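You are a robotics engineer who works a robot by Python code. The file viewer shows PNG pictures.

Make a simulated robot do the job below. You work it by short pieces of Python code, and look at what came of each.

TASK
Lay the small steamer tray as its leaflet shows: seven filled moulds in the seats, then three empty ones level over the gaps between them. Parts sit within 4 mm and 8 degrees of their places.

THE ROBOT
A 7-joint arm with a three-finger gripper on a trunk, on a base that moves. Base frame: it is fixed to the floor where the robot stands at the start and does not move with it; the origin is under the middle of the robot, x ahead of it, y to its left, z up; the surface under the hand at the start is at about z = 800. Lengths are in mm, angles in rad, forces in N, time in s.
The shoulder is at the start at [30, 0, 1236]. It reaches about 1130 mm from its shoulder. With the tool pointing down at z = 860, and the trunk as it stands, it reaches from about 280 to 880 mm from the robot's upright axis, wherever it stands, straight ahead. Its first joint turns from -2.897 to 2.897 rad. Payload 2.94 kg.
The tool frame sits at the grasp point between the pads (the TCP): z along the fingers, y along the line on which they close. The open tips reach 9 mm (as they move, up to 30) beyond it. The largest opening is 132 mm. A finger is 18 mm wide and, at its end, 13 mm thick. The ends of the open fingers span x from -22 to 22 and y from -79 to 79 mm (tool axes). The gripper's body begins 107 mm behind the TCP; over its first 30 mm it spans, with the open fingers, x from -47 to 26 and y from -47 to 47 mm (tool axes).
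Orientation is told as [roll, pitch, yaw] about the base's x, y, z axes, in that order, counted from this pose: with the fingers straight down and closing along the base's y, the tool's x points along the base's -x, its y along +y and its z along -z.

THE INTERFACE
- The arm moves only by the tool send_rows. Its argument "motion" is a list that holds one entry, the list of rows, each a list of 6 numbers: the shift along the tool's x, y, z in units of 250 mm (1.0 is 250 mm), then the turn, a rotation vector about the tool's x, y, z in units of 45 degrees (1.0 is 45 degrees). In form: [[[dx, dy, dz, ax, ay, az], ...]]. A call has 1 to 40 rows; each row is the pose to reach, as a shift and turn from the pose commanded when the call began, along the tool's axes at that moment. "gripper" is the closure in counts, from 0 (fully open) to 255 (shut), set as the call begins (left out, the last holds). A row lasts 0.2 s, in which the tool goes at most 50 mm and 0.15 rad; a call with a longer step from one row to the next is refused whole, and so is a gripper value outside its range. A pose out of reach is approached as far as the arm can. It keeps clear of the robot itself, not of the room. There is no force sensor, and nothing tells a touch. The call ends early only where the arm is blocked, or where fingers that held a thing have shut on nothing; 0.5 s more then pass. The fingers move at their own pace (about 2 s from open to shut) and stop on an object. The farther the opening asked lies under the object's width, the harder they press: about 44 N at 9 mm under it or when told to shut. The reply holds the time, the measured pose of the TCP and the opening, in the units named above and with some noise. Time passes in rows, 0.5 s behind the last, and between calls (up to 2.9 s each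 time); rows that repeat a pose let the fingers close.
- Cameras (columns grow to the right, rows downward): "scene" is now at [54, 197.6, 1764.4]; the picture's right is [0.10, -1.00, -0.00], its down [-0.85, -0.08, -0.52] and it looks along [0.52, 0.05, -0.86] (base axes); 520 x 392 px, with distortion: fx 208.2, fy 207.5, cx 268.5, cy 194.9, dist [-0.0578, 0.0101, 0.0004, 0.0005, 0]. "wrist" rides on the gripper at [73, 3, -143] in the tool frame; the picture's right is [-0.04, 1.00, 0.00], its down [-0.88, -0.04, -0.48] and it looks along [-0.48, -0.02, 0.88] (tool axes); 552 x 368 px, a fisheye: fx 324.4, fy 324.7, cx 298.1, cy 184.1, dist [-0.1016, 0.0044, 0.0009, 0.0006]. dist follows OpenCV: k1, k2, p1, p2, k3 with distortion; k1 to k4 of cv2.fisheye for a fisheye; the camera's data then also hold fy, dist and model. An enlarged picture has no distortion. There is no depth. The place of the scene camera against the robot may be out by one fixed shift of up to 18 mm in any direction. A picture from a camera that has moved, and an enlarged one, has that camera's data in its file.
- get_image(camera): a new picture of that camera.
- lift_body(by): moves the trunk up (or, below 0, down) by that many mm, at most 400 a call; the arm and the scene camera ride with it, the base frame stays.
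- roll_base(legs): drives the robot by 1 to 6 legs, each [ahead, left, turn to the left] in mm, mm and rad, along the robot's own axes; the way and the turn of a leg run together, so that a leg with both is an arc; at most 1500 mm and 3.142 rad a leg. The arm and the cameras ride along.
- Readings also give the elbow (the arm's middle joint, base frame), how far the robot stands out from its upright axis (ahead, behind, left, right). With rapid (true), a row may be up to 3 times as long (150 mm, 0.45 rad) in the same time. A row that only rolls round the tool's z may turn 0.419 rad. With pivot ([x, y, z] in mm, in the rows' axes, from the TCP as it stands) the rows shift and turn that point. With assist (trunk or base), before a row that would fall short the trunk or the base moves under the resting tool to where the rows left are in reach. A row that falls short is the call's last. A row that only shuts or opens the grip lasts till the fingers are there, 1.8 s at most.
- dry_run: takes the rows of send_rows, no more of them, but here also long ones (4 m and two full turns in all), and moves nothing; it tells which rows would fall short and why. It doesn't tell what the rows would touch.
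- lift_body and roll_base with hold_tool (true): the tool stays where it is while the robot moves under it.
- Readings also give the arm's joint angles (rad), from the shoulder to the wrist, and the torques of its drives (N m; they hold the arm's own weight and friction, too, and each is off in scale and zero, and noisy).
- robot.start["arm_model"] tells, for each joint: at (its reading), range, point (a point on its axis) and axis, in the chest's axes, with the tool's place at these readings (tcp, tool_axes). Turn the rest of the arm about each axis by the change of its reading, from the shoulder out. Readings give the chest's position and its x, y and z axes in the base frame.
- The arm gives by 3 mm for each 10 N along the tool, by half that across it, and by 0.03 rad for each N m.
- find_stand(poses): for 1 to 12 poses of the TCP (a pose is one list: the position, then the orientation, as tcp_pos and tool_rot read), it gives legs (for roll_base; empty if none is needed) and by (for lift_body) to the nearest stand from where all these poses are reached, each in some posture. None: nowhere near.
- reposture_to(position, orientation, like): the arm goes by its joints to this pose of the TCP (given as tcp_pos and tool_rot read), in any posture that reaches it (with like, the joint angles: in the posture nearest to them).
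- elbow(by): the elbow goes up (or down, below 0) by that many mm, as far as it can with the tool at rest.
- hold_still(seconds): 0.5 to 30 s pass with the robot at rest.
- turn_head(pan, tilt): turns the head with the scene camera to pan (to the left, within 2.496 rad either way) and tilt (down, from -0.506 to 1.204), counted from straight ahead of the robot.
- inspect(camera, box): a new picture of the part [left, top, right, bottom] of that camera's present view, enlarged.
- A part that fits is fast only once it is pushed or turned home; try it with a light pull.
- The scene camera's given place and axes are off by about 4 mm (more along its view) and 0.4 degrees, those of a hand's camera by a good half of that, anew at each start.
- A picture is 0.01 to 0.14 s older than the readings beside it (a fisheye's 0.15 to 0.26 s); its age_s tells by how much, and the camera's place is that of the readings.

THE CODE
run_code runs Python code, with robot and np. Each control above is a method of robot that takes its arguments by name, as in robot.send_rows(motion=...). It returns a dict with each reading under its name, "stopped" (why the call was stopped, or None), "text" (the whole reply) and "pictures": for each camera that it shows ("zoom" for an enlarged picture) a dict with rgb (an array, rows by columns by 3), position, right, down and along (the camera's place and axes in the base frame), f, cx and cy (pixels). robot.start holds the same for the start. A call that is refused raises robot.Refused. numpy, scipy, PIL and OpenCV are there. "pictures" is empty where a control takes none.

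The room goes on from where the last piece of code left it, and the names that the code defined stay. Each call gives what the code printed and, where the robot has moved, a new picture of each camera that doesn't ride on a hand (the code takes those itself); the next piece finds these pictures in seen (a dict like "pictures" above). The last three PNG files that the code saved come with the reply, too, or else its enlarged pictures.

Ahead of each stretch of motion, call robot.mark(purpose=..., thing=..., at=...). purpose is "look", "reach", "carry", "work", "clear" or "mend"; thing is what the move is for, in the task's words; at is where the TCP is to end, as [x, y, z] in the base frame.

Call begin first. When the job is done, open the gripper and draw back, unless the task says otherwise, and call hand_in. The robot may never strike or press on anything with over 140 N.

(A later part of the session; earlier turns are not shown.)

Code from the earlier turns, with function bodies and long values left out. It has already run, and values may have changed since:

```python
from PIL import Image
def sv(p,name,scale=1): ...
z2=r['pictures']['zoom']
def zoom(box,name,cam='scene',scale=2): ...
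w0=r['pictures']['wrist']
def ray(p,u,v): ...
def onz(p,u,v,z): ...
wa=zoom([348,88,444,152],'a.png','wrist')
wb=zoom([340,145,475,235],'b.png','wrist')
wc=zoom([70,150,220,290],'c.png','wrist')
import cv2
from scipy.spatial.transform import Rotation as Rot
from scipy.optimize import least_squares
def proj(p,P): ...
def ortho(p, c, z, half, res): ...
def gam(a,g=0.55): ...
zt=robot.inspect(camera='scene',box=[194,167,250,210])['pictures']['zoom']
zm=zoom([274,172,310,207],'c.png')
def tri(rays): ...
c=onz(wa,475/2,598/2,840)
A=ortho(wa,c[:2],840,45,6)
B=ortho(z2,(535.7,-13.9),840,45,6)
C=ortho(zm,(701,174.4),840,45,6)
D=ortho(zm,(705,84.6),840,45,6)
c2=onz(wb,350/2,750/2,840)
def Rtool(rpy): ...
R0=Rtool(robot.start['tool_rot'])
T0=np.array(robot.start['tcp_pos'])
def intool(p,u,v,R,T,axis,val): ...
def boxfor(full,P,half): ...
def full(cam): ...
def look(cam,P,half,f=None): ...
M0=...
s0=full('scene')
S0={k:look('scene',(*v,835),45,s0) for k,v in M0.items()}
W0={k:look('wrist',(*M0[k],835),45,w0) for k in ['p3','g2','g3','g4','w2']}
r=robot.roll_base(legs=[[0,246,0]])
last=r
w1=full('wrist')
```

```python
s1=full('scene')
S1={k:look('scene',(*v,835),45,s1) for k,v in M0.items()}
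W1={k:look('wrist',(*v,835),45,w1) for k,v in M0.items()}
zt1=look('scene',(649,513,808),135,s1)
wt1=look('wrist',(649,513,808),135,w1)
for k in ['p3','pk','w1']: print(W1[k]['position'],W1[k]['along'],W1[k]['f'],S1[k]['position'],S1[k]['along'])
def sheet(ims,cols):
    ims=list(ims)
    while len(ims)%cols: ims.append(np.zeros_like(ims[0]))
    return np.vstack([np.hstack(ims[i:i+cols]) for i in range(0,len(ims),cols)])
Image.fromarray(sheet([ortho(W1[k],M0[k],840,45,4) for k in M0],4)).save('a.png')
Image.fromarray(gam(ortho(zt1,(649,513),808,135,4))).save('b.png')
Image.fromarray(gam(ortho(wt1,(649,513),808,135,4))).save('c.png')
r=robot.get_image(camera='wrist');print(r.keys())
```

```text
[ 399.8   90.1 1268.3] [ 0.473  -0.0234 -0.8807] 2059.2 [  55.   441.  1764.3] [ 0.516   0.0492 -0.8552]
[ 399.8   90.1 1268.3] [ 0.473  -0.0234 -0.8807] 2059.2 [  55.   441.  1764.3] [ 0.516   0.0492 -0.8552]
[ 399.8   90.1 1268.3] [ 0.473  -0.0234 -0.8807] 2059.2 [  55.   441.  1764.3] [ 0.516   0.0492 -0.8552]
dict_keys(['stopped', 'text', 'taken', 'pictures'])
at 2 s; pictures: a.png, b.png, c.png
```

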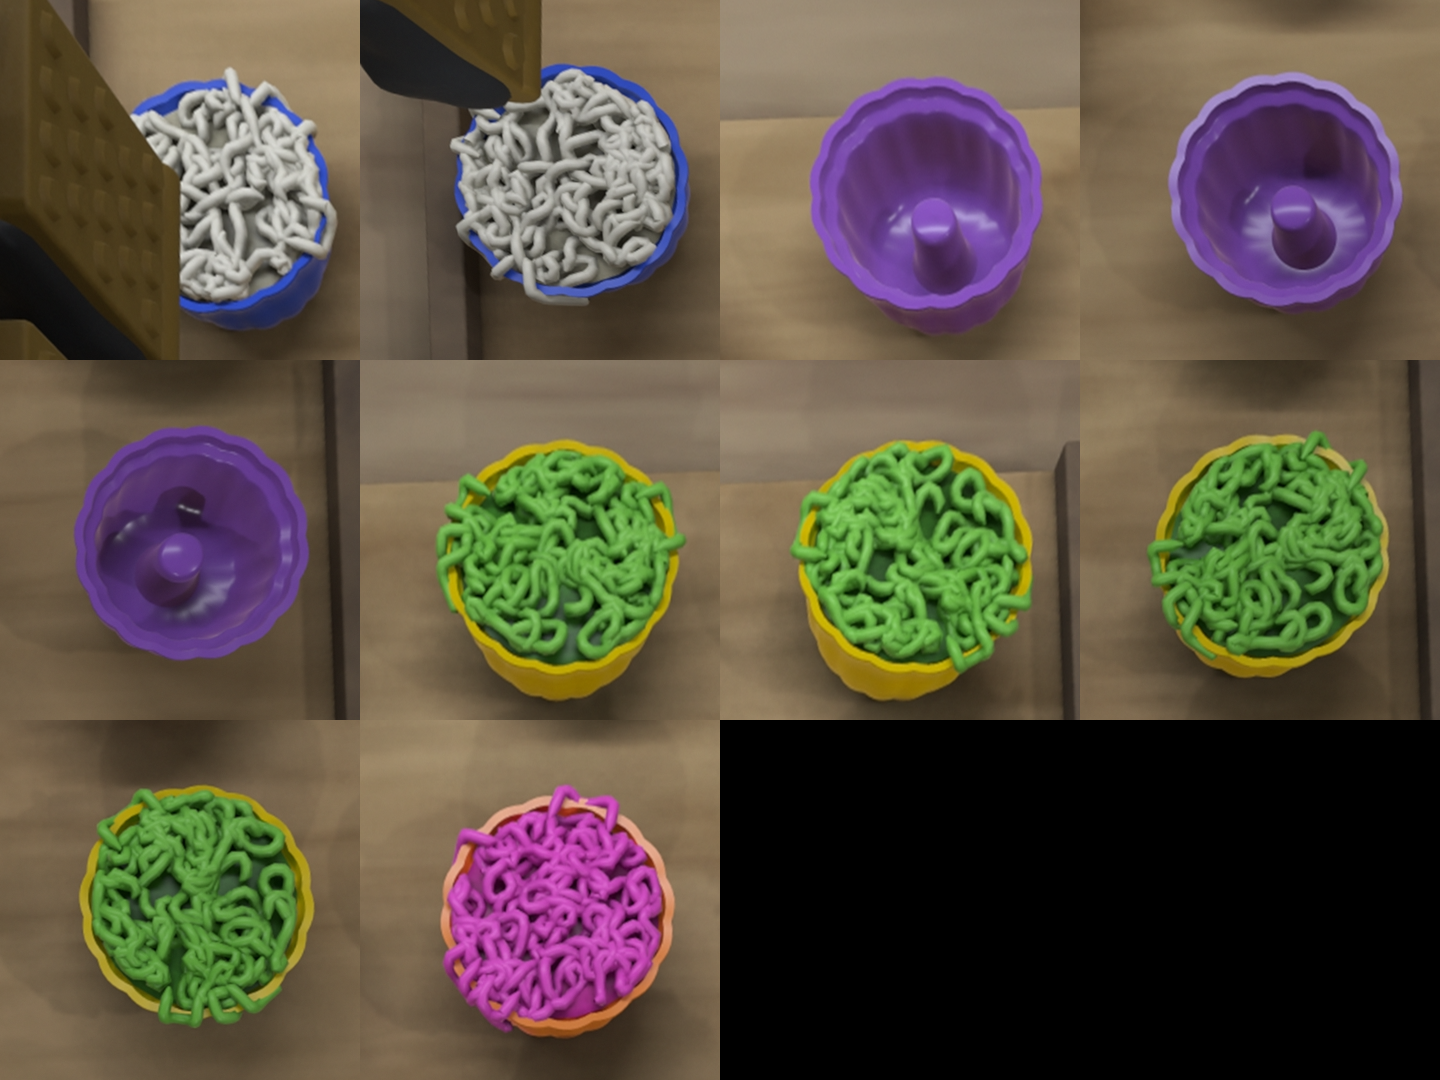

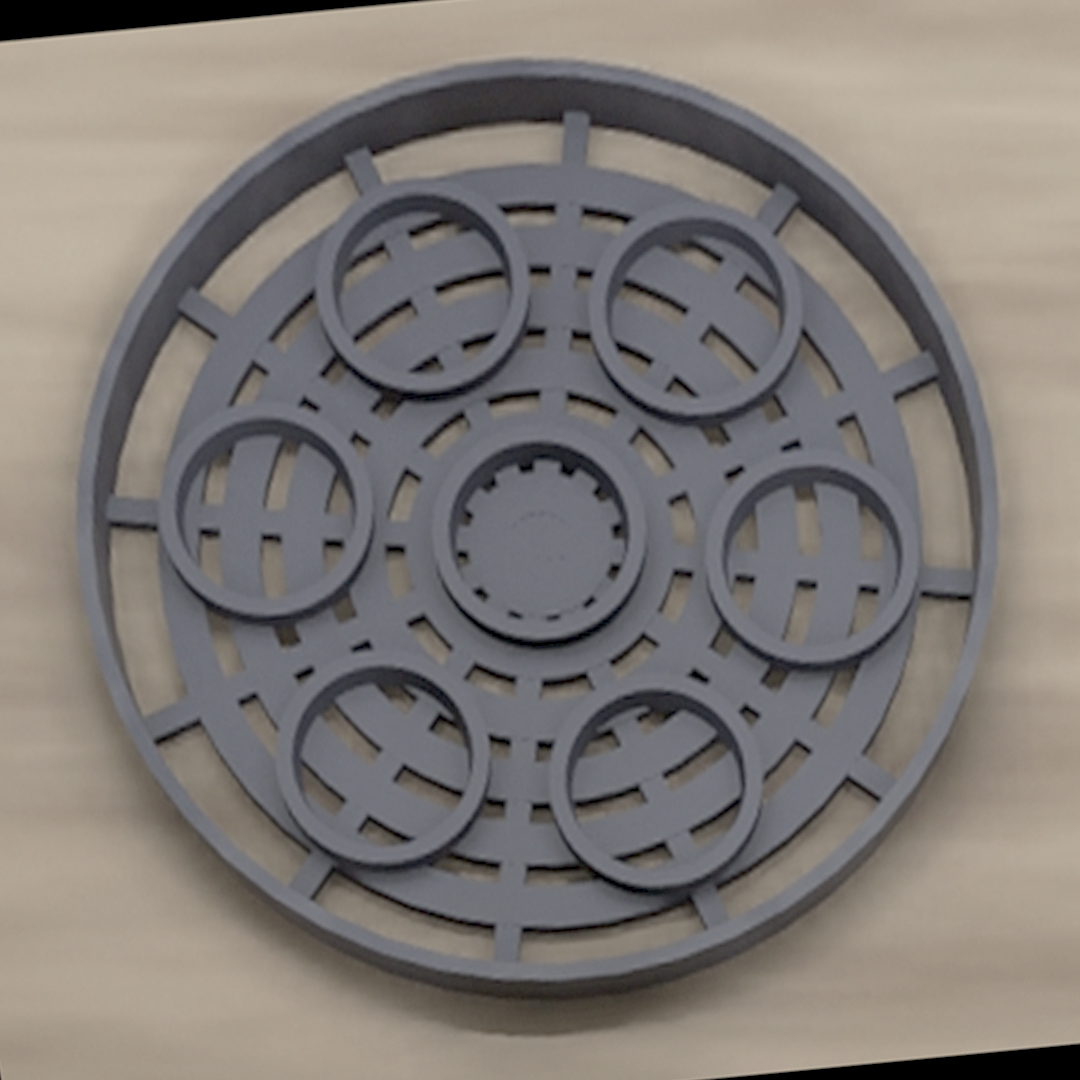

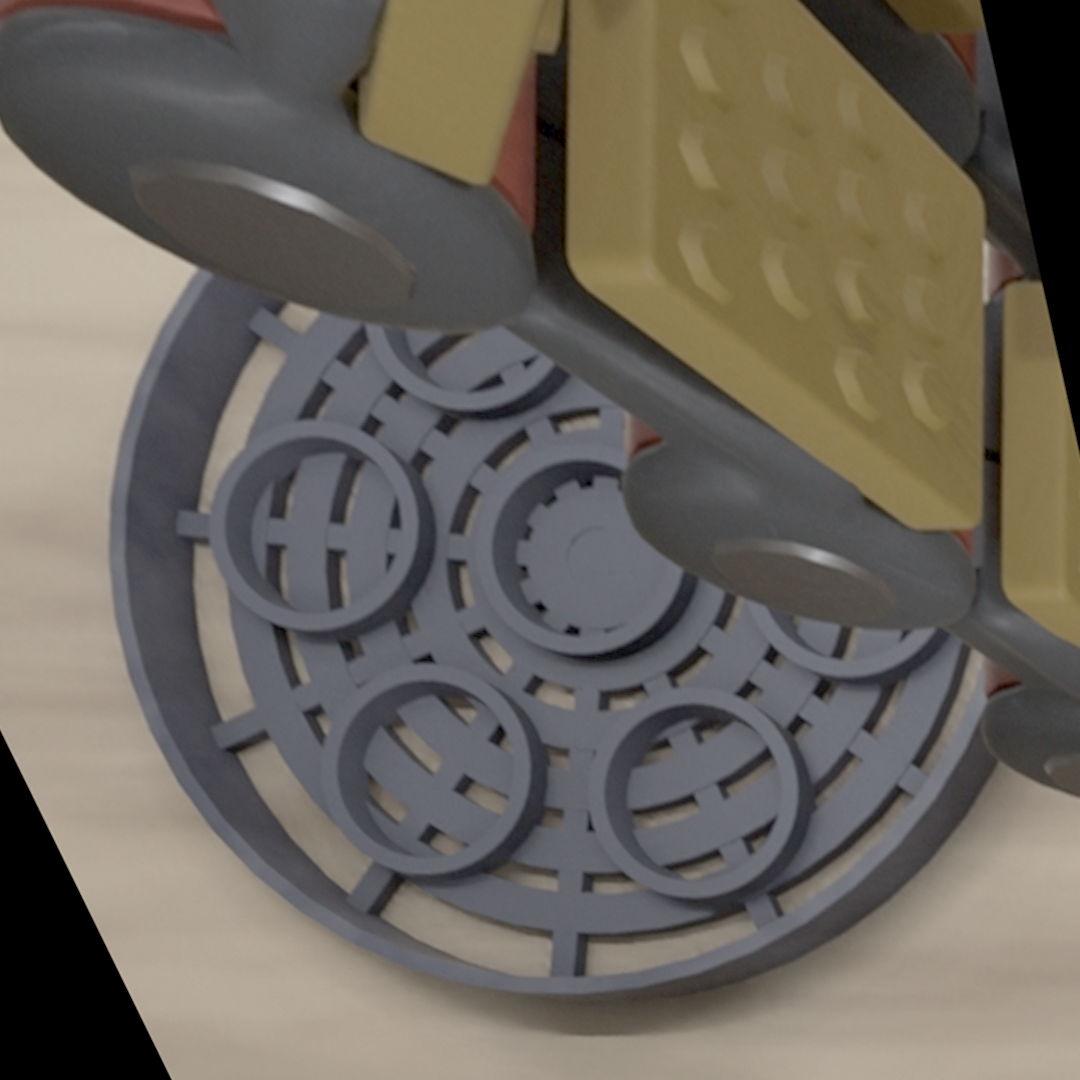

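```python
def cls(a,kind):
    R,G,B=[a[...,i].astype(float) for i in range(3)]
    if kind=='p': return (B>G+18)&(R>G+8)&(B>R), np.zeros(R.shape,bool)
    if kind=='w': return (B>R+25)&(B>G+25), (np.minimum(np.minimum(R,G),B)>115)
    if kind=='g': return ((R+G)/2-B>78)&(R>G), (G>R+5)
    if kind=='k': return (R-G>42)&(G>B)&(R>150), (B>G+15)
def kind(k): return 'k' if k=='pk' else k[0]
def rimpts(p,c,z,kd,win=5,lim=-0.25):
    a=np.radians(np.arange(0,360,2.)); rr=np.arange(28.7-win,28.7+win,0.08)
    P=np.stack([c[0]+np.cos(a)[:,None]*rr,c[1]+np.sin(a)[:,None]*rr,np.full((len(a),len(rr)),z)],-1)
    uv=proj(p,P).astype(np.float32); im=cv2.remap(p['rgb'],uv[...,0],uv[...,1],cv2.INTER_LINEAR)
    m,nd=cls(im,kd); t=(np.array(c[:2])-p['position'][:2])/(p['position'][2]-z)
    out=[]
    for i in range(len(a)):
        if np.cos(a[i])*t[0]+np.sin(a[i])*t[1]<lim: continue
        j=np.nonzero(m[i])[0]
        if len(j)<10 or j[-1]>len(rr)-6: continue
        e=j[-1]
        if not m[i,max(0,e-9):e].all() or nd[i,e+2:e+14].any(): continue
        out.append(P[i,e])
    return np.array(out)
def fitrim(p,c,z,kd,r0=None,win=7):
    c=np.array(c[:2],float)
    for w in (win,3,2):
        P=rimpts(p,c,z,kd,w)
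        if len(P)<12: return None
        f=lambda x: np.hypot(*(P[:,:2]-x[:2]).T)-(r0 or x[2])
        s=least_squares(f,[*c,28.7],loss='cauchy',f_scale=0.6); c=s.x[:2]
    ok=np.abs(s.fun)<1.0
    return dict(c=c,r=r0 or s.x[2],n=int(ok.sum()),sd=s.fun[ok].std(),uv=proj(p,P[ok]))
OBS=[]
for nm,D in dict(W0=W0,W1=W1,S0=S0,S1=S1).items():
    for k,p in D.items():
        z=833 if nm[0]=='W' else 840
        f=fitrim(p,np.array(M0[k])+([1,-3] if nm[0]=='W' else 0),z,kind(k))
        if f: print(nm,k,f['c'].round(1),round(f['r'],2),f['n'],round(f['sd'],2)); OBS.append((nm,k,p,f['uv']))
```

```text
W0 p3 [536.5 -18.7] 29.44 125 0.27
W0 g2 [707.9 -11.6] 29.59 74 0.25
W0 g3 [619.4 -14.6] 29.53 25 0.28
W0 g4 [529.6  72.3] 29.48 61 0.26
W0 w2 [527.8 260.9] 29.4 55 0.26
W1 w2 [527.8 261.9] 29.52 77 0.26
W1 p1 [702.6 169.1] 29.46 110 0.27
W1 p2 [610.5 170.1] 29.52 119 0.28
W1 p3 [537.2 -18.5] 29.63 129 0.28
W1 g1 [706.1  79. ] 29.57 62 0.27
W1 g2 [709.5 -11.3] 29.58 67 0.27
W1 g3 [621.3 -14.2] 29.54 88 0.27
W1 g4 [530.  73.] 29.56 118 0.27
W1 pk [610.8  85.5] 29.55 86 0.28
S0 w1 [667.5 266.5] 29.55 35 0.25
S0 w2 [527.3 266.9] 29.62 83 0.28
S0 p1 [702.2 174.7] 29.53 111 0.28
S0 p2 [610.  175.2] 29.56 115 0.26
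S0 p3 [537.  -13.7] 29.56 116 0.27
S0 g1 [705.3  84.6] 29.81 67 0.27
S0 g2 [708.7  -5.4] 29.64 64 0.26
S0 g3 [620.8  -8.8] 29.57 84 0.26
S0 g4 [530.8  77.7] 28.47 52 0.41
S0 pk [610.5  90.5] 29.56 85 0.29
S1 w1 [667.7 266.2] 29.61 28 0.25
S1 w2 [527.8 266.3] 29.5 82 0.26
S1 p1 [702.5 174.7] 29.56 109 0.28
S1 p2 [610.5 175. ] 29.52 112 0.26
S1 p3 [537.5 -13.7] 29.64 110 0.28
S1 g1 [705.9  84.6] 29.66 78 0.27
S1 g2 [709.3  -6.9] 28.02 12 0.12
S1 g3 [621.5  -8.9] 29.58 80 0.27
S1 g4 [530.2  77.6] 29.4 54 0.25
S1 pk [610.9  90.4] 29.59 74 0.28
at 2 s; pictures: none, as the robot has not moved
```

```python
wq=look('wrist',(530,0,805),85,w1)
A=ortho(wa,(525,-10),803,70,5);B=ortho(wq,(525,-10),803,70,5)
def st(a):
    g=a.astype(float);return np.clip((g-40)*2.6,0,255).astype(np.uint8)
Image.fromarray(np.hstack([st(A),st(B)])).save('a.png')
# support function of silhouette: extent(phi) = max_h r(h)+h*s , s=-n.t
rows=[]
for nm,D,z,off in [('W1',W1,833,0),('S0',S0,840,5.3),('S1',S1,840,5.3)]:
  for k,c in dict(p1=(702.6,169.1),p2=(610.5,170.1),p3=(537.2,-18.7)).items():
    p=D[k];c=np.array(c)+[0,off]
    im=ortho(p,c,z,48,10);m=cls(im,'p')[0];m=cv2.morphologyEx(m.astype(np.uint8),cv2.MORPH_OPEN,np.ones((5,5)))
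    ii,jj=np.nonzero(m);X=np.stack([-(ii-479.5)/10,-(jj-479.5)/10],-1)
    for a in np.radians(np.arange(0,360,6)):
        n=np.array([np.cos(a),np.sin(a)]);e=(X@n).max()
        s=-((c-p['position'][:2])@n+e)/(p['position'][2]-z)
        rows.append((s,e))
rows=np.array(rows)
for s in np.arange(0,0.75,0.04):
    q=rows[(rows[:,0]>=s)&(rows[:,0]<s+0.04)]
    if len(q): print(q[:,0].mean().round(3),q[:,1].mean().round(2),len(q))
zl=zoom([226,136,242,148],'b.png')
wl=zoom([410,270,470,310],'c.png','wrist')
```

```text
0.024 29.8 12
0.063 29.66 10
0.102 29.8 13
0.14 29.87 11
0.181 29.8 13
0.217 29.85 11
0.257 29.85 16
0.302 29.89 17
0.338 30.02 17
0.385 30.29 16
0.426 30.71 15
0.457 31.16 14
0.5 31.59 16
0.54 32.13 20
0.58 32.83 15
0.624 33.22 20
0.661 35.63 14
0.706 31.57 4
0.723 30.59 2
at 2 s; pictures: a.png, b.png, c.png
```

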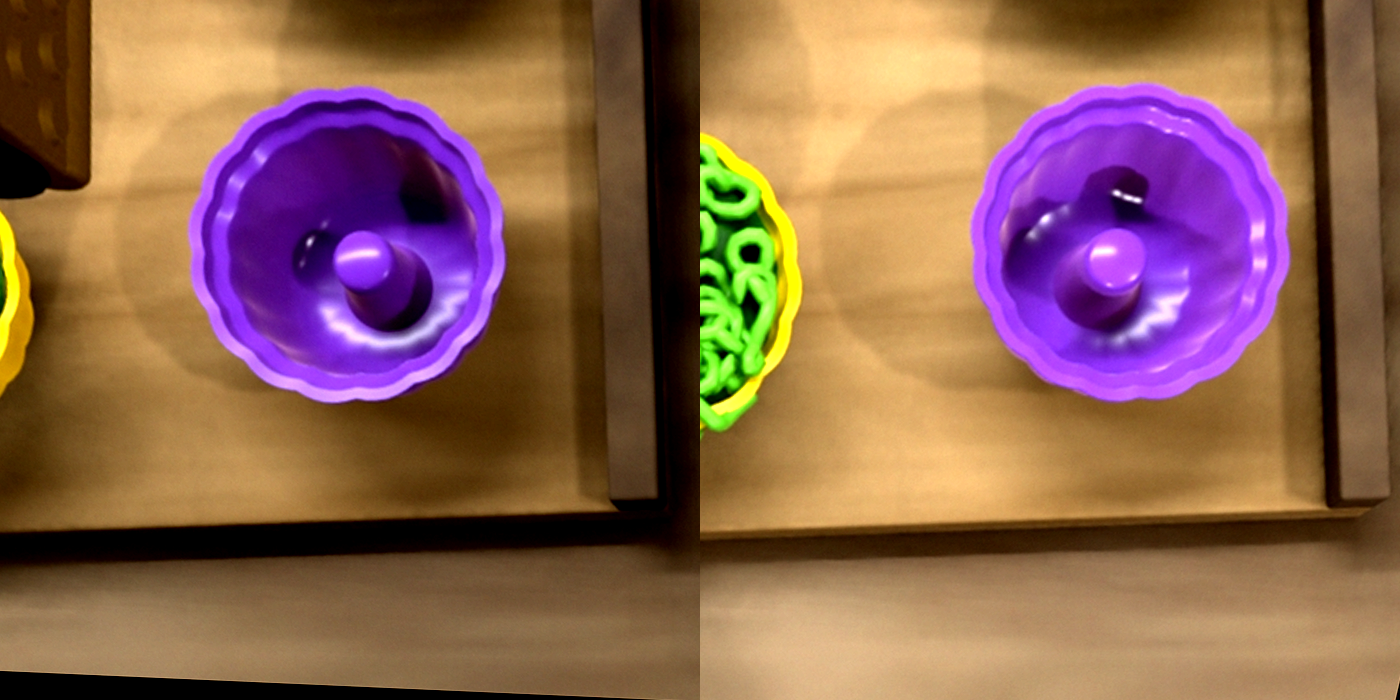

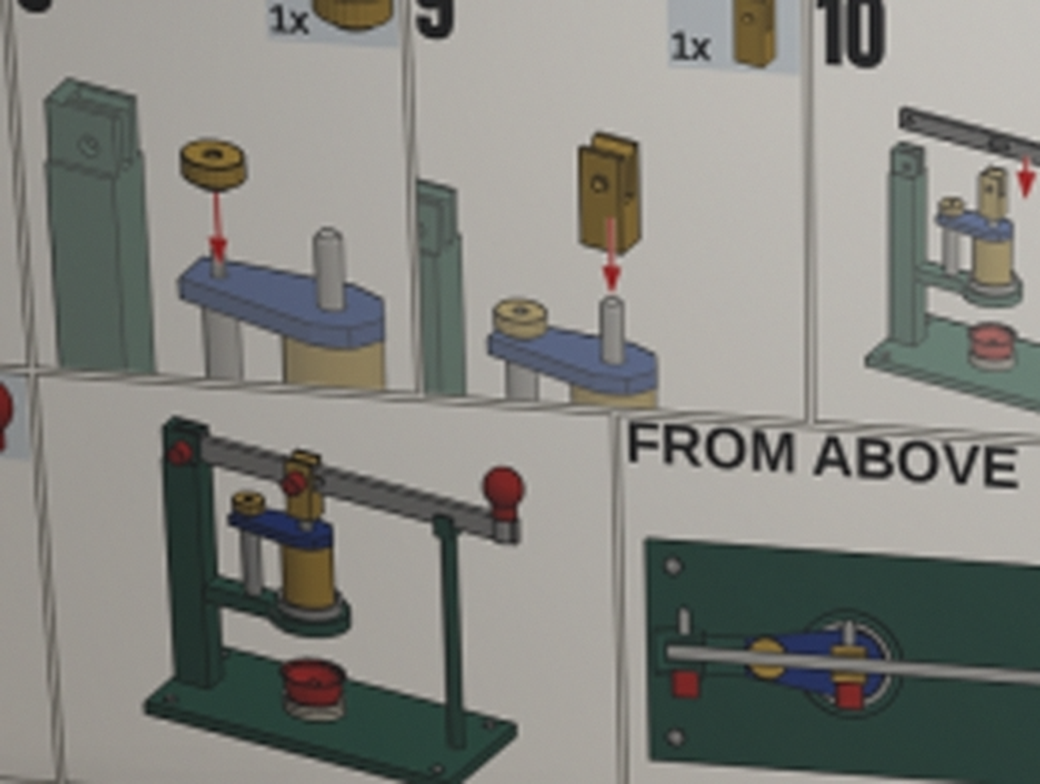

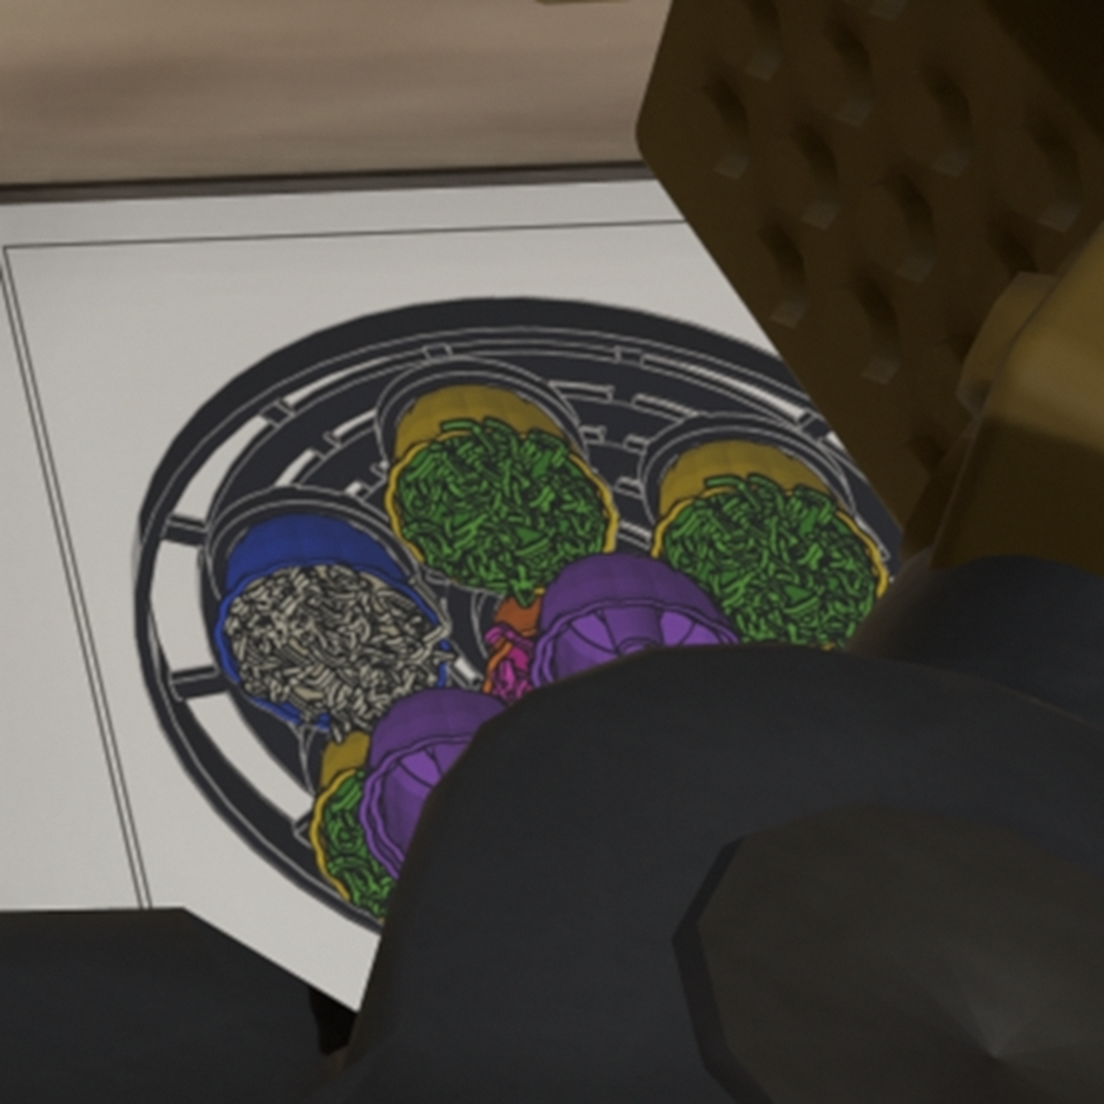

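```python
CMD=dict(p=np.array([473.6,86.2,1125.3]),R=Rtool([-0.0005,0.0005,-0.004]))
LOG=[(robot.start,w0,None),(last,w1,dict(CMD))]
def rows_for(poses):
    out=[]
    for p,R in poses:
        d=CMD['R'].T@(np.array(p)-CMD['p'])/250
        a=Rot.from_matrix(CMD['R'].T@R).as_rotvec()/(np.pi/4)
        out.append([float(v) for v in (*d,*a)])
    return out
def path(way,R1=None,step=44,blend=40,acc=16,turn=(0,1),vend=0):
    """smooth path from CMD through way points (corners rounded), ramped speed, turning on the way"""
    P=[CMD['p']]+[np.array(w,float) for w in way]; pts=[P[0]]
    for i in range(1,len(P)-1):
        a,b,c=P[i-1],P[i],P[i+1]; la=np.linalg.norm(b-a);lc=np.linalg.norm(c-b)
        bl=blend[i-1] if np.ndim(blend) else blend
        s=b+(a-b)/la*min(bl,la*(0.95 if i==1 else 0.5)); e=b+(c-b)/lc*min(bl,lc*(0.95 if i==len(P)-2 else 0.5))
        for t in np.linspace(0,1,20): pts.append((1-t)**2*s+2*t*(1-t)*b+t*t*e)
    pts.append(P[-1]);pts=np.array(pts)
    S=np.r_[0,np.cumsum(np.linalg.norm(np.diff(pts,axis=0),axis=1))];L=S[-1]
    R1=CMD['R'] if R1 is None else R1
    rv=Rot.from_matrix(CMD['R'].T@R1).as_rotvec()
    v=min(step,np.sqrt(acc*L)); ta=v/acc; T=L/v+ta
    n=max(1,int(np.ceil(T)))
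    while True:
        t=np.arange(0,n+1)/n*T
        s=np.where(t<ta,0.5*acc*t*t,np.where(t>T-ta,L-0.5*acc*(T-t)**2,v*(t-ta/2)))
        u=np.clip((s/L-turn[0])/(turn[1]-turn[0]),0,1); u=0.5*u+0.5*u*u*(3-2*u)
        if np.diff(u).max()*np.linalg.norm(rv)<0.145: break
        n+=1
    return [(np.array([np.interp(si,S,pts[:,k]) for k in range(3)]),CMD['R']@Rot.from_rotvec(rv*ui).as_matrix()) for si,ui in zip(s[1:],u[1:])]
def send(poses,grip=None):
    global last,wf
    kw={} if grip is None else dict(gripper=int(grip))
    r=robot.send_rows(motion=[rows_for(poses)],**kw); last=r
    CMD['p'],CMD['R']=np.array(poses[-1][0],float),poses[-1][1]
    wf=full('wrist'); LOG.append((r,wf,dict(CMD)))
    print('t',r['time_s'],'stopped',r['stopped'],'cmd',CMD['p'].round(1),'tcp',r['tcp_pos'],r['tool_rot'],'gap',r['finger_gap'],'chest',r['chest position'])
    if r['stopped']: print(r['text'])
    return r
robot.mark(purpose='reach',thing='pink filled mould',at=[611,84,900])
ps=path([(611,84,960),(611,84,900)],Rtool([0,0,0]),blend=55)
print(len(ps),robot.dry_run(motion=[rows_for(ps)])['text'])
r=send(ps,112); print(r['text'])
sv(wf,'a.png',2)
h1=look('wrist',(611,85,833),45,wf); sv(h1,'b.png',2)
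hf=zoom([180,90,420,250],'c.png','wrist')
f=fitrim(h1,(611,85),833,'k');print(f['c'],f['r'],f['n'],wf['position'])
```

```text
9 every row is in reach
t 5.2 stopped None cmd [611.  84. 900.] tcp [607.5, 82.9, 901.2] [0.003, 0.001, -0.002] gap 74.7 chest [6.5, 241.7, 1234.4]
time_s: 5.2
tcp_pos: [607.5, 82.9, 901.2]
tool_rot: [0.003, 0.001, -0.002]
finger_gap: 74.7
joint angles: [0.267, 0.553, 0.52, 1.491, 0.003, 0.574, -0.271]
joint torques: [-0.76, -30.15, -21.97, -8.73, -0.01, 0.13, -0.01]
elbow: [353.2, 152.9, 1496.1]
joints allow a turn about the tool's z of: [3.142, -2.618]
trunk travel left (down, up): [-299.0, 241.0]
robot x, y, heading: [-1.5, 243.0, -0.0]
stands out: [670.0, 270.0, 278.0, 270.0]
chest position: [6.5, 241.7, 1234.4]
chest axes: [[1.0, -0.0036, -0.0052], [0.0036, 1.0, 0.0003], [0.0052, -0.0004, 1.0]]
head pan, tilt: [0.099, 1.023]
[611.08470085  84.89161834] 29.835846049515197 92 [ 535.7   86.7 1043.6]
at 5 s; pictures: scene, a.png, b.png, c.png
```

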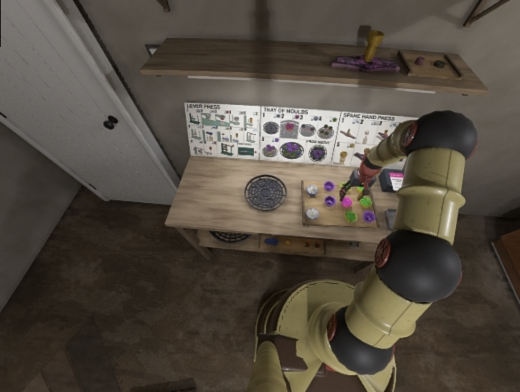

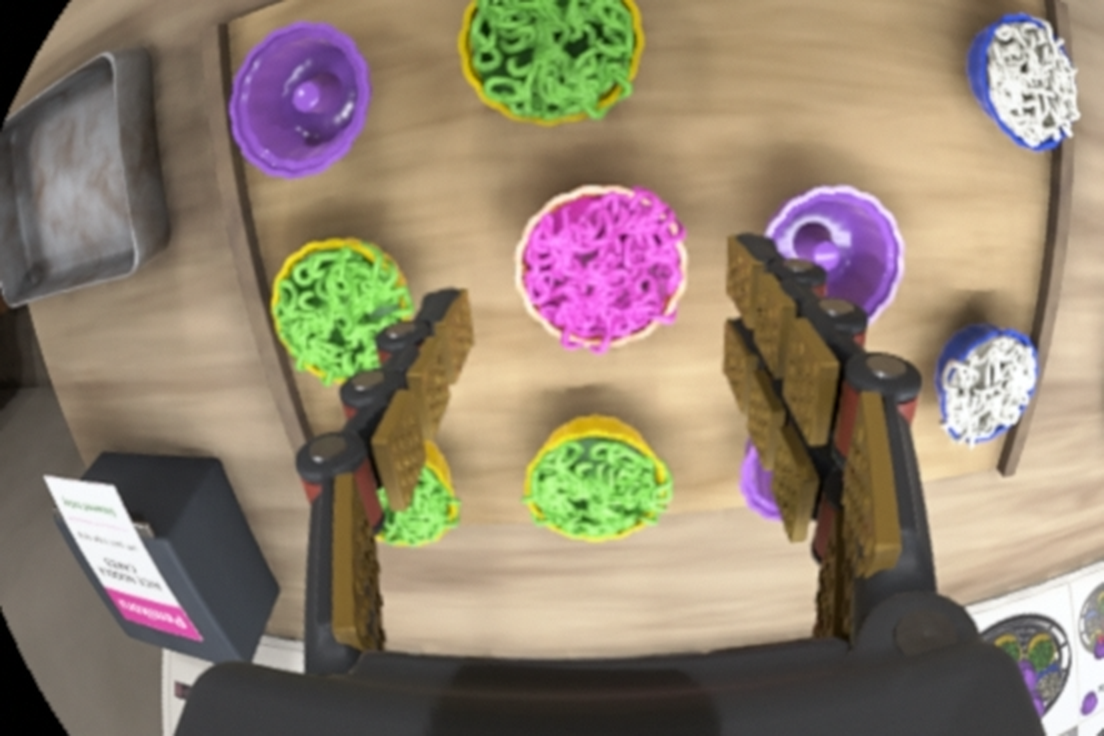

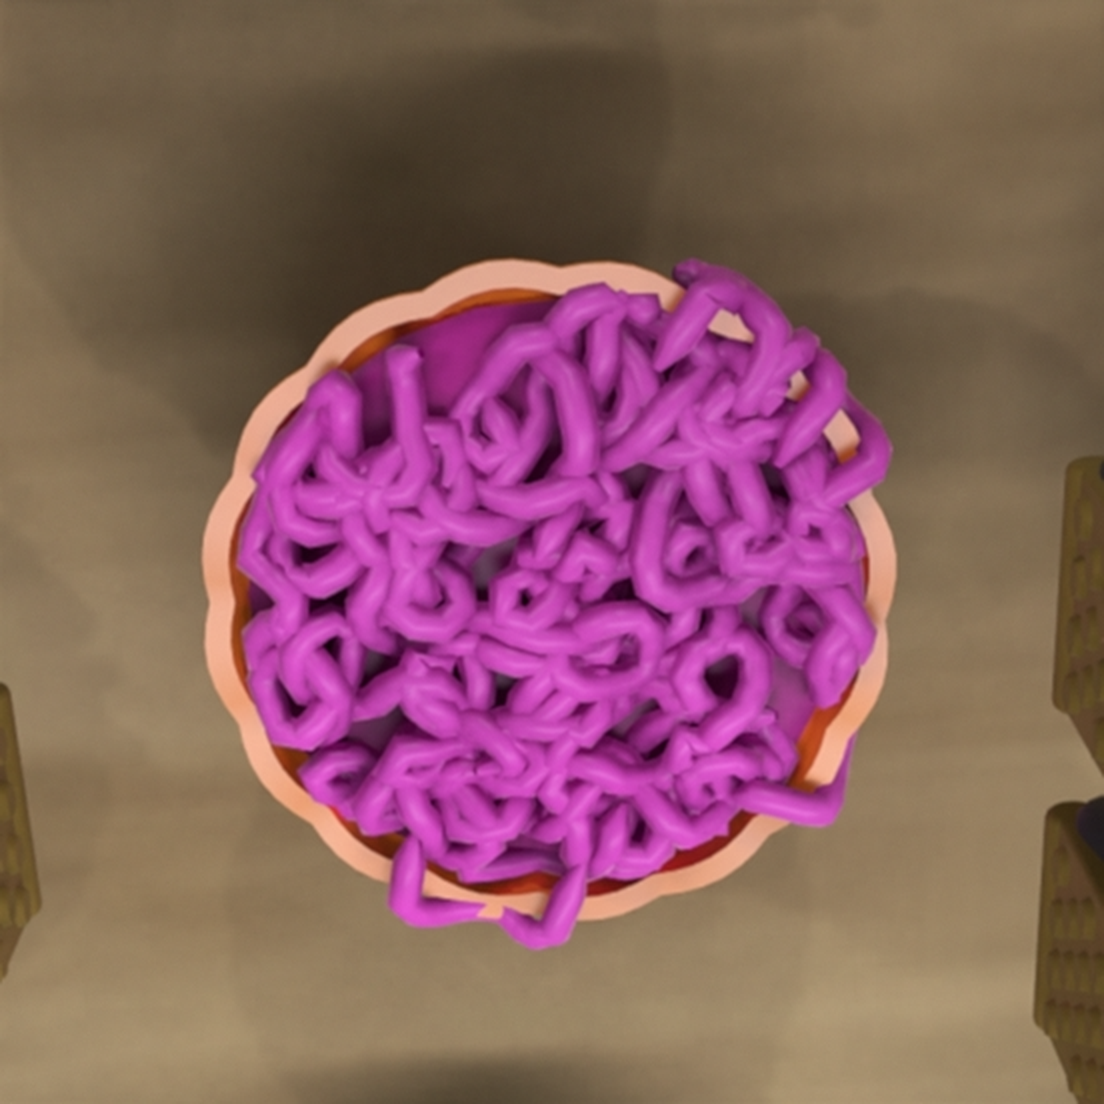

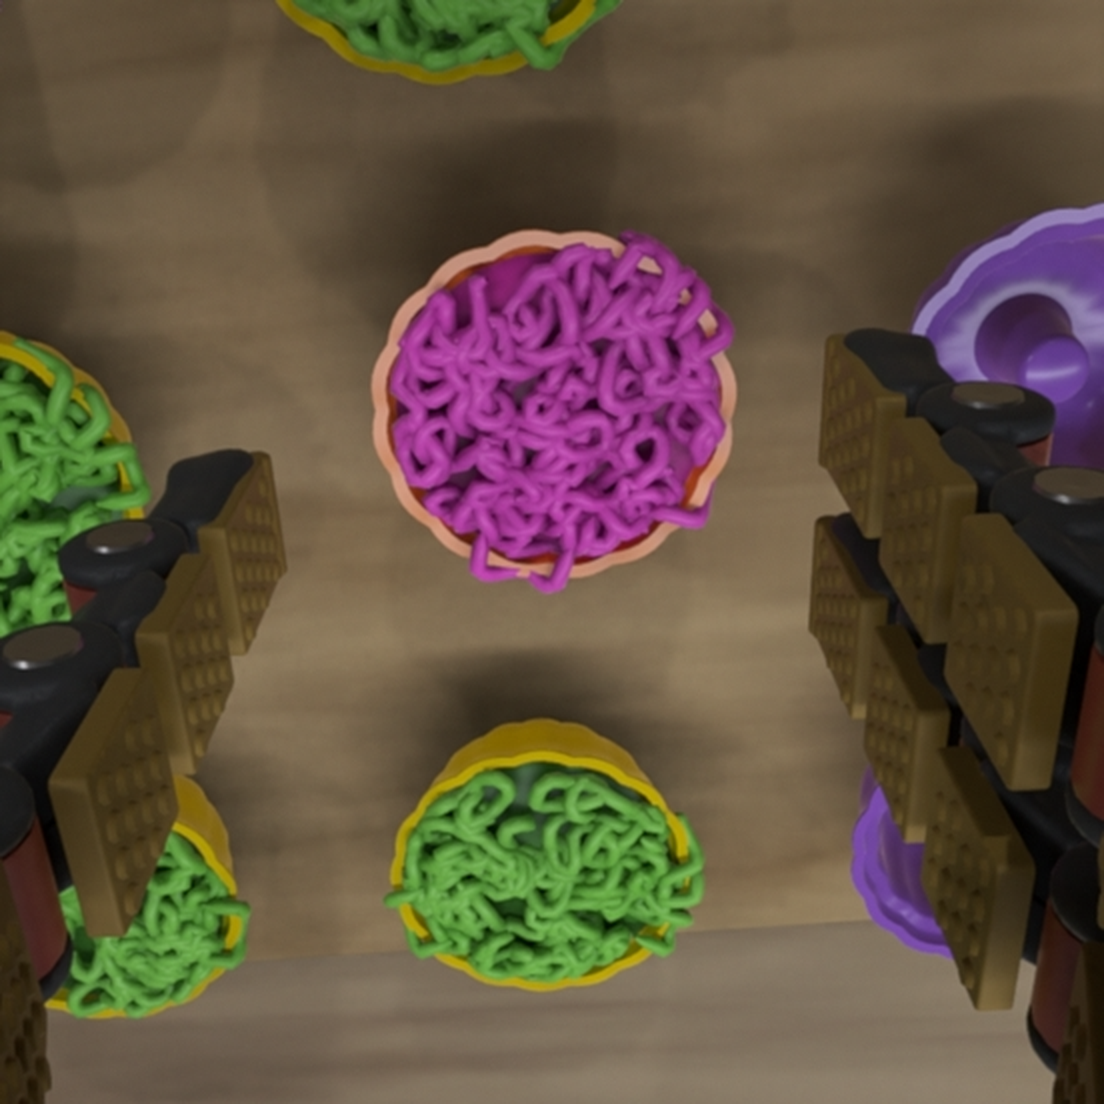

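```python
M={k:np.array(v)+[0.7,-5.2] for k,v in M0.items()}
def addobs(nm,keys,z=833):
    for k in keys:
        try: p=look('wrist',(*M[k],z),42,wf)
        except Exception as e: print(k,'no',e); continue
        f=fitrim(p,M[k],z,kind(k))
        if f and f['n']>30: print(nm,k,f['c'].round(1),round(f['r'],2),f['n'],round(f['sd'],2)); OBS.append((nm,k,p,f['uv']))
addobs('W2',['pk','g1','p3','g3','p2','w1','w2'])
OBS=[o for o in OBS if (o[0],o[1]) not in [('S0','g4'),('S1','g2')]]
def camR(p): 
    A=np.stack([p['right'],p['down'],p['along']],1);U,_,V=np.linalg.svd(A);return U@V
for r_,w_,c_ in LOG:
    R=Rtool(r_['tool_rot']);print((R.T@(w_['position']-r_['tcp_pos'])).round(2),Rot.from_matrix(R.T@camR(w_)).as_rotvec().round(4))
def nominal():
    t=np.mean([Rtool(r_['tool_rot']).T@(w_['position']-r_['tcp_pos']) for r_,w_,c_ in LOG],0)
    R=Rot.from_matrix([Rtool(r_['tool_rot']).T@camR(w_) for r_,w_,c_ in LOG]).mean().as_matrix()
    return t,R
tN,RN=nominal()
def toolpose(p):
    R=camR(p)@RN.T; return p['position']-R@tN,R
def corr(p,x):
    # x: shift in tool axes, rotvec in camera axes
    R=camR(p);q=dict(p);q['position']=p['position']+R@RN.T@x[:3];R2=R@Rot.from_rotvec(x[3:6]).as_matrix()
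    q['right'],q['down'],q['along']=R2.T;return q
def corrS(p,x):
    R=camR(p);q=dict(p);q['position']=p['position']+x[:3];R2=R@Rot.from_rotvec(x[3:6]).as_matrix()
    q['right'],q['down'],q['along']=R2.T;return q
def back(p,uv,z):
    d=p['along']+((uv[:,0]-p['cx'])/p['f'])[:,None]*p['right']+((uv[:,1]-p['cy'])/p['f'])[:,None]*p['down']
    return p['position']+d*((z-p['position'][2])/d[:,2])[:,None]
FO=[(wc,(886,201),(8.5,-66,0)),(wc,(921,340),(-8.5,-66,0)),(wb,(622,106),(21.5,66,0)),(wb,(586,328),(4.5,66,0)),(wb,(570,424),(-4.5,66,0)),(wb,(539,615),(-21.5,66,0)),
    (hf,(269,454),(8.5,-37.3,1)),(hf,(287,570),(-8.5,-37.3,1)),(hf,(827,337),(21.5,37.3,1)),(hf,(819,462),(4.5,37.3,1)),(hf,(816,519),(-4.5,37.3,1)),(hf,(809,628),(-21.5,37.3,1))]
keys=list(M0)
def BA():
    def f(x):
        xw,xs,z,r,tz=x[:6],x[6:12],x[12],x[13],x[14:16];fo=x[16:18];C=x[18:].reshape(-1,2);res=[]
        for nm,k,p,uv in OBS:
            q=corr(p,xw) if nm[0]=='W' else corrS(p,xs)
            P=back(q,uv,z);res.append((np.hypot(*(P[:,:2]-C[keys.index(k)]).T)-r)/1.0)
        for p,uv,(a,b,i) in FO:
            T,R=toolpose(p);q=corr(p,xw);res.append((proj(q,T+R@np.array([a+fo[0],b+fo[1],tz[i]]))-(np.array(uv)-.5)/2)/p['f']*170/0.5)
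        res+= [xw[:3]/2.5,xw[3:]/0.0045,xs[:3]/10,xs[3:]/0.007,fo/0.5]
        return np.concatenate(res)
    s=least_squares(f,np.r_[np.zeros(12),833,29.55,9,28,0,0,np.concatenate([M[k] for k in keys])],x_scale='jac')
    sd=np.sqrt(np.diag(np.linalg.inv(s.jac.T@s.jac)))
    np.set_printoptions(suppress=True,precision=4,linewidth=160)
    print(s.x[:18],'\n',sd[:18],'\n',s.fun.std(),s.fun[-38:].round(1));print(dict(zip(keys,s.x[18:].reshape(-1,2).round(1).tolist())))
    return s.x
X=BA();print(tN,toolpose(wf)[0])
```

```text
W2 pk [611.1  84.9] 29.75 91 0.28
W2 g1 [707.3  78.3] 29.78 61 0.28
W2 p3 [536.4 -20.4] 29.86 115 0.28
W2 g3 [621.7 -15.9] 29.91 55 0.25
W2 p2 [611.  170.1] 29.84 65 0.29
W2 w1 [668.8 261.5] 29.7 63 0.28
W2 w2 [527.6 262.6] 29.75 68 0.27
[  74.14    4.46 -142.93] [-0.3841 -0.3967  1.579 ]
[  73.96    3.76 -142.63] [-0.3812 -0.3983  1.578 ]
[  71.95    4.08 -142.32] [-0.3799 -0.4024  1.5799]
[  0.5994  -1.2953   1.8499  -0.0019  -0.0001   0.0024  -1.5497  -1.1044 -11.123    0.0029   0.0057   0.0017 832.7202  29.4853  11.1195  29.9295  -0.0777
   0.0988] 
 [0.5456 0.5154 2.4195 0.0003 0.0003 0.0003 1.1896 1.2629 2.5326 0.0011 0.0011 0.0003 2.417  0.0293 2.4623 2.5155 0.4898 0.4897] 
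 0.41901630359321507 [ 0.1  1.1 -0.1 -0.6 -0.2  0.1  0.1 -1.   0.   0.5  0.3 -0.4 -0.1  0.6 -0.3 -0.3 -0.3  0.1  0.1 -0.6 -0.   0.3  0.2 -0.2  0.2 -0.5  0.7 -0.4 -0.   0.5 -0.2
 -0.1 -1.1  0.4  0.8  0.2 -0.2  0.2]
{'w1': [668.2, 259.2], 'w2': [528.0, 260.0], 'p1': [702.4, 167.4], 'p2': [610.3, 168.4], 'p3': [536.6, -20.1], 'g1': [705.8, 77.2], 'g2': [708.6, -12.8], 'g3': [620.7, -15.8], 'g4': [529.7, 71.4], 'pk': [610.5, 83.8]}
[  73.3506    4.1009 -142.6256] [609.0039  82.3363 900.9582]
at 5 s; pictures: 075_zoom.png, 076_zoom.png, 077_zoom.png
```

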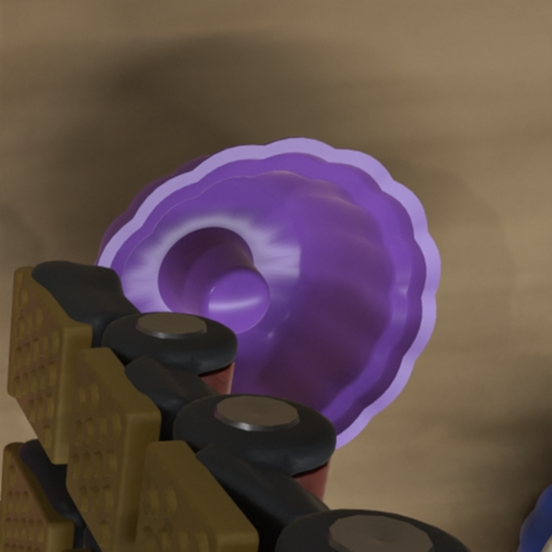

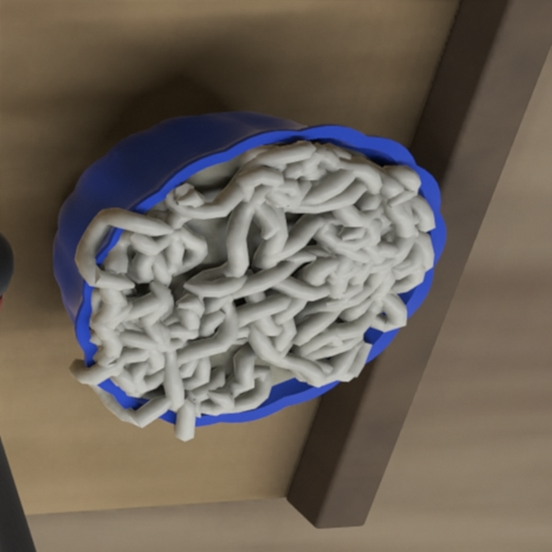

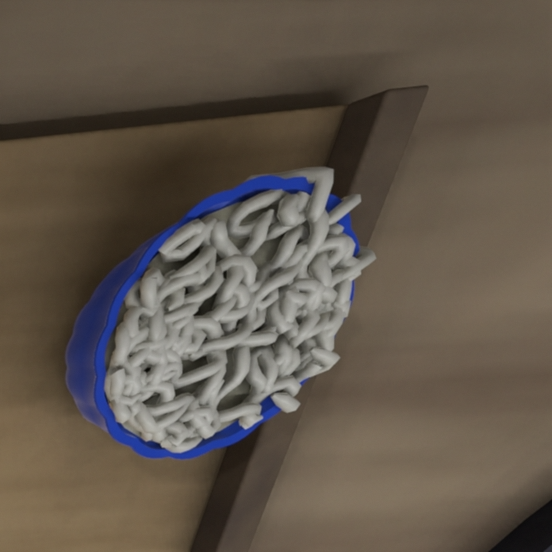

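```python
XW=X[:6].copy(); XW[2]-=2.1; XS=X[6:12].copy(); XS[2]+=2.1
ZR=X[12]+2.1; RR=X[13]
M=dict(zip(keys,X[18:].reshape(-1,2)))
def actual(): return toolpose(wf)[0]
def wl(P,half): return corr(look('wrist',P,half,wf),XW)
def sl(P,half): return corrS(look('scene',P,half),XS)
def rim3(p,c,z,kd):
    # centre and height from the known rim radius
    for i in range(3):
        f=fitrim(p,c,z,kd)
        if f is None: return None
        s=RR/f['r'];P=p['position']+(np.r_[f['c'],z]-p['position'])*s;c=P[:2];z=P[2]
    return P,f['n'],round(f['sd'],2)
def held(kd,name='b.png'):
    T,R=toolpose(wf);c=T+R@np.array([0,0,18.5]);p=wl(c,48);sv(p,name,2)
    P,n,sd=rim3(p,c[:2],c[2],kd);h=R.T@(P-T);print('held rim',P.round(1),'in tool',h.round(1),n,sd,'tool',T.round(1));return h
g=np.r_[M['pk'],ZR+18.5]
robot.mark(purpose='reach',thing='pink filled mould',at=g.tolist())
e=CMD['p']-actual()
send(path([g+e+[0,0,30],g+e],blend=10,acc=10))
print(actual()-g)
held('k','a.png')
send([(CMD['p'],CMD['R'])],149)
H=held('k')
```

```text
t 6.5 stopped None cmd [612.5  85.5 852.4] tcp [610.6, 85.1, 853.2] [0.003, 0.003, -0.002] gap 74.7 chest [6.8, 241.6, 1234.4]
[ 0.8867 -1.2426 -0.4559]
Traceback (most recent call last):
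  File "code14", line 22, in <module>
    held('k','a.png')
    ~~~~^^^^^^^^^^^^^
  File "code14", line 16, in held
    P,n,sd=rim3(p,c[:2],c[2],kd);h=R.T@(P-T);print('held rim',P.round(1),'in tool',h.round(1),n,sd,'tool',T.round(1));return h
    ^^^^^^
TypeError: cannot unpack non-iterable NoneType object
at 7 s; pictures: scene, a.png
```

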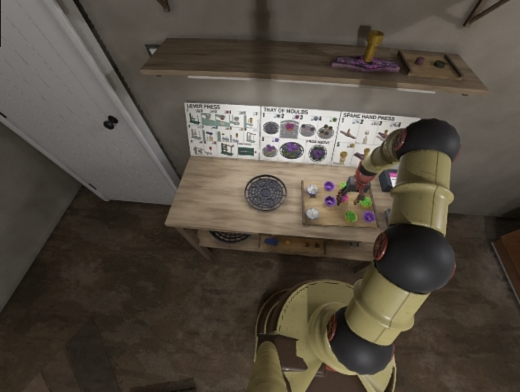

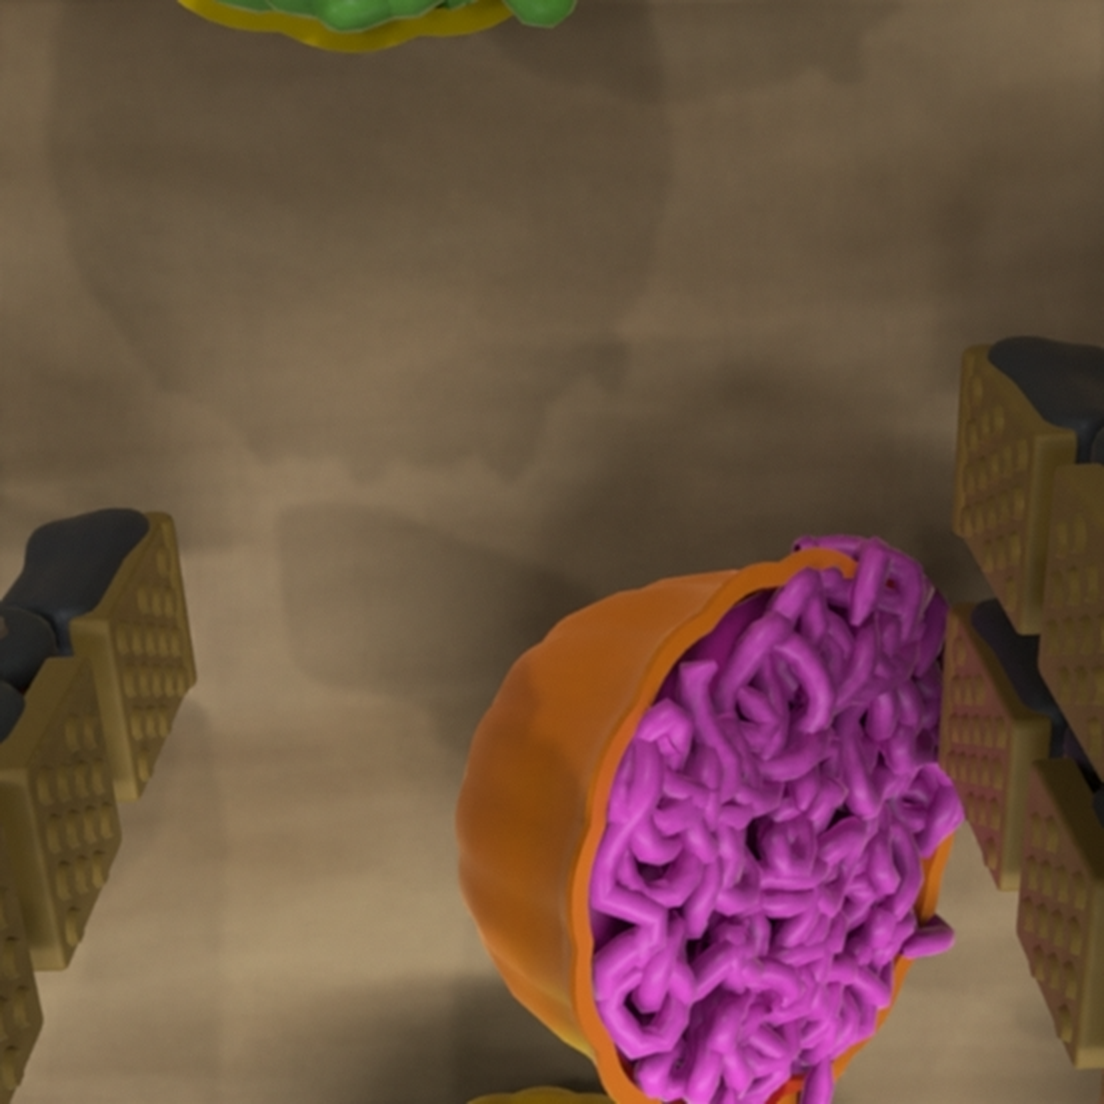

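```python
wf2=full('wrist'); print(wf['position'],wf2['position'],wf['age_s'],wf2['age_s'])
Image.fromarray(np.vstack([wf['rgb'],wf2['rgb']])).resize((1104,1472),Image.LANCZOS).save('a.png')
q1=sl((620,90,825),70); sv(q1,'b.png',2)
q2=wl((620,90,830),60); sv(q2,'c.png',2)
print(last['text'])
```

```text
[538.2  86.5 995.6] [538.2  86.5 995.6] 0.25 0.25
time_s: 6.5
tcp_pos: [610.6, 85.1, 853.2]
tool_rot: [0.003, 0.003, -0.002]
finger_gap: 74.7
joint angles: [0.265, 0.635, 0.543, 1.443, 0.005, 0.517, -0.269]
joint torques: [-0.24, -31.79, -21.53, -7.79, -0.07, -0.04, -0.06]
elbow: [373.6, 148.0, 1465.4]
joints allow a turn about the tool's z of: [3.142, -2.618]
trunk travel left (down, up): [-299.0, 241.0]
robot x, y, heading: [-1.5, 243.0, -0.0]
stands out: [673.0, 270.0, 278.0, 270.0]
chest position: [6.8, 241.6, 1234.4]
chest axes: [[1.0, -0.0036, -0.0055], [0.0036, 1.0, 0.0004], [0.0055, -0.0004, 1.0]]
head pan, tilt: [0.099, 1.023]
at 7 s; pictures: a.png, b.png, c.png
```

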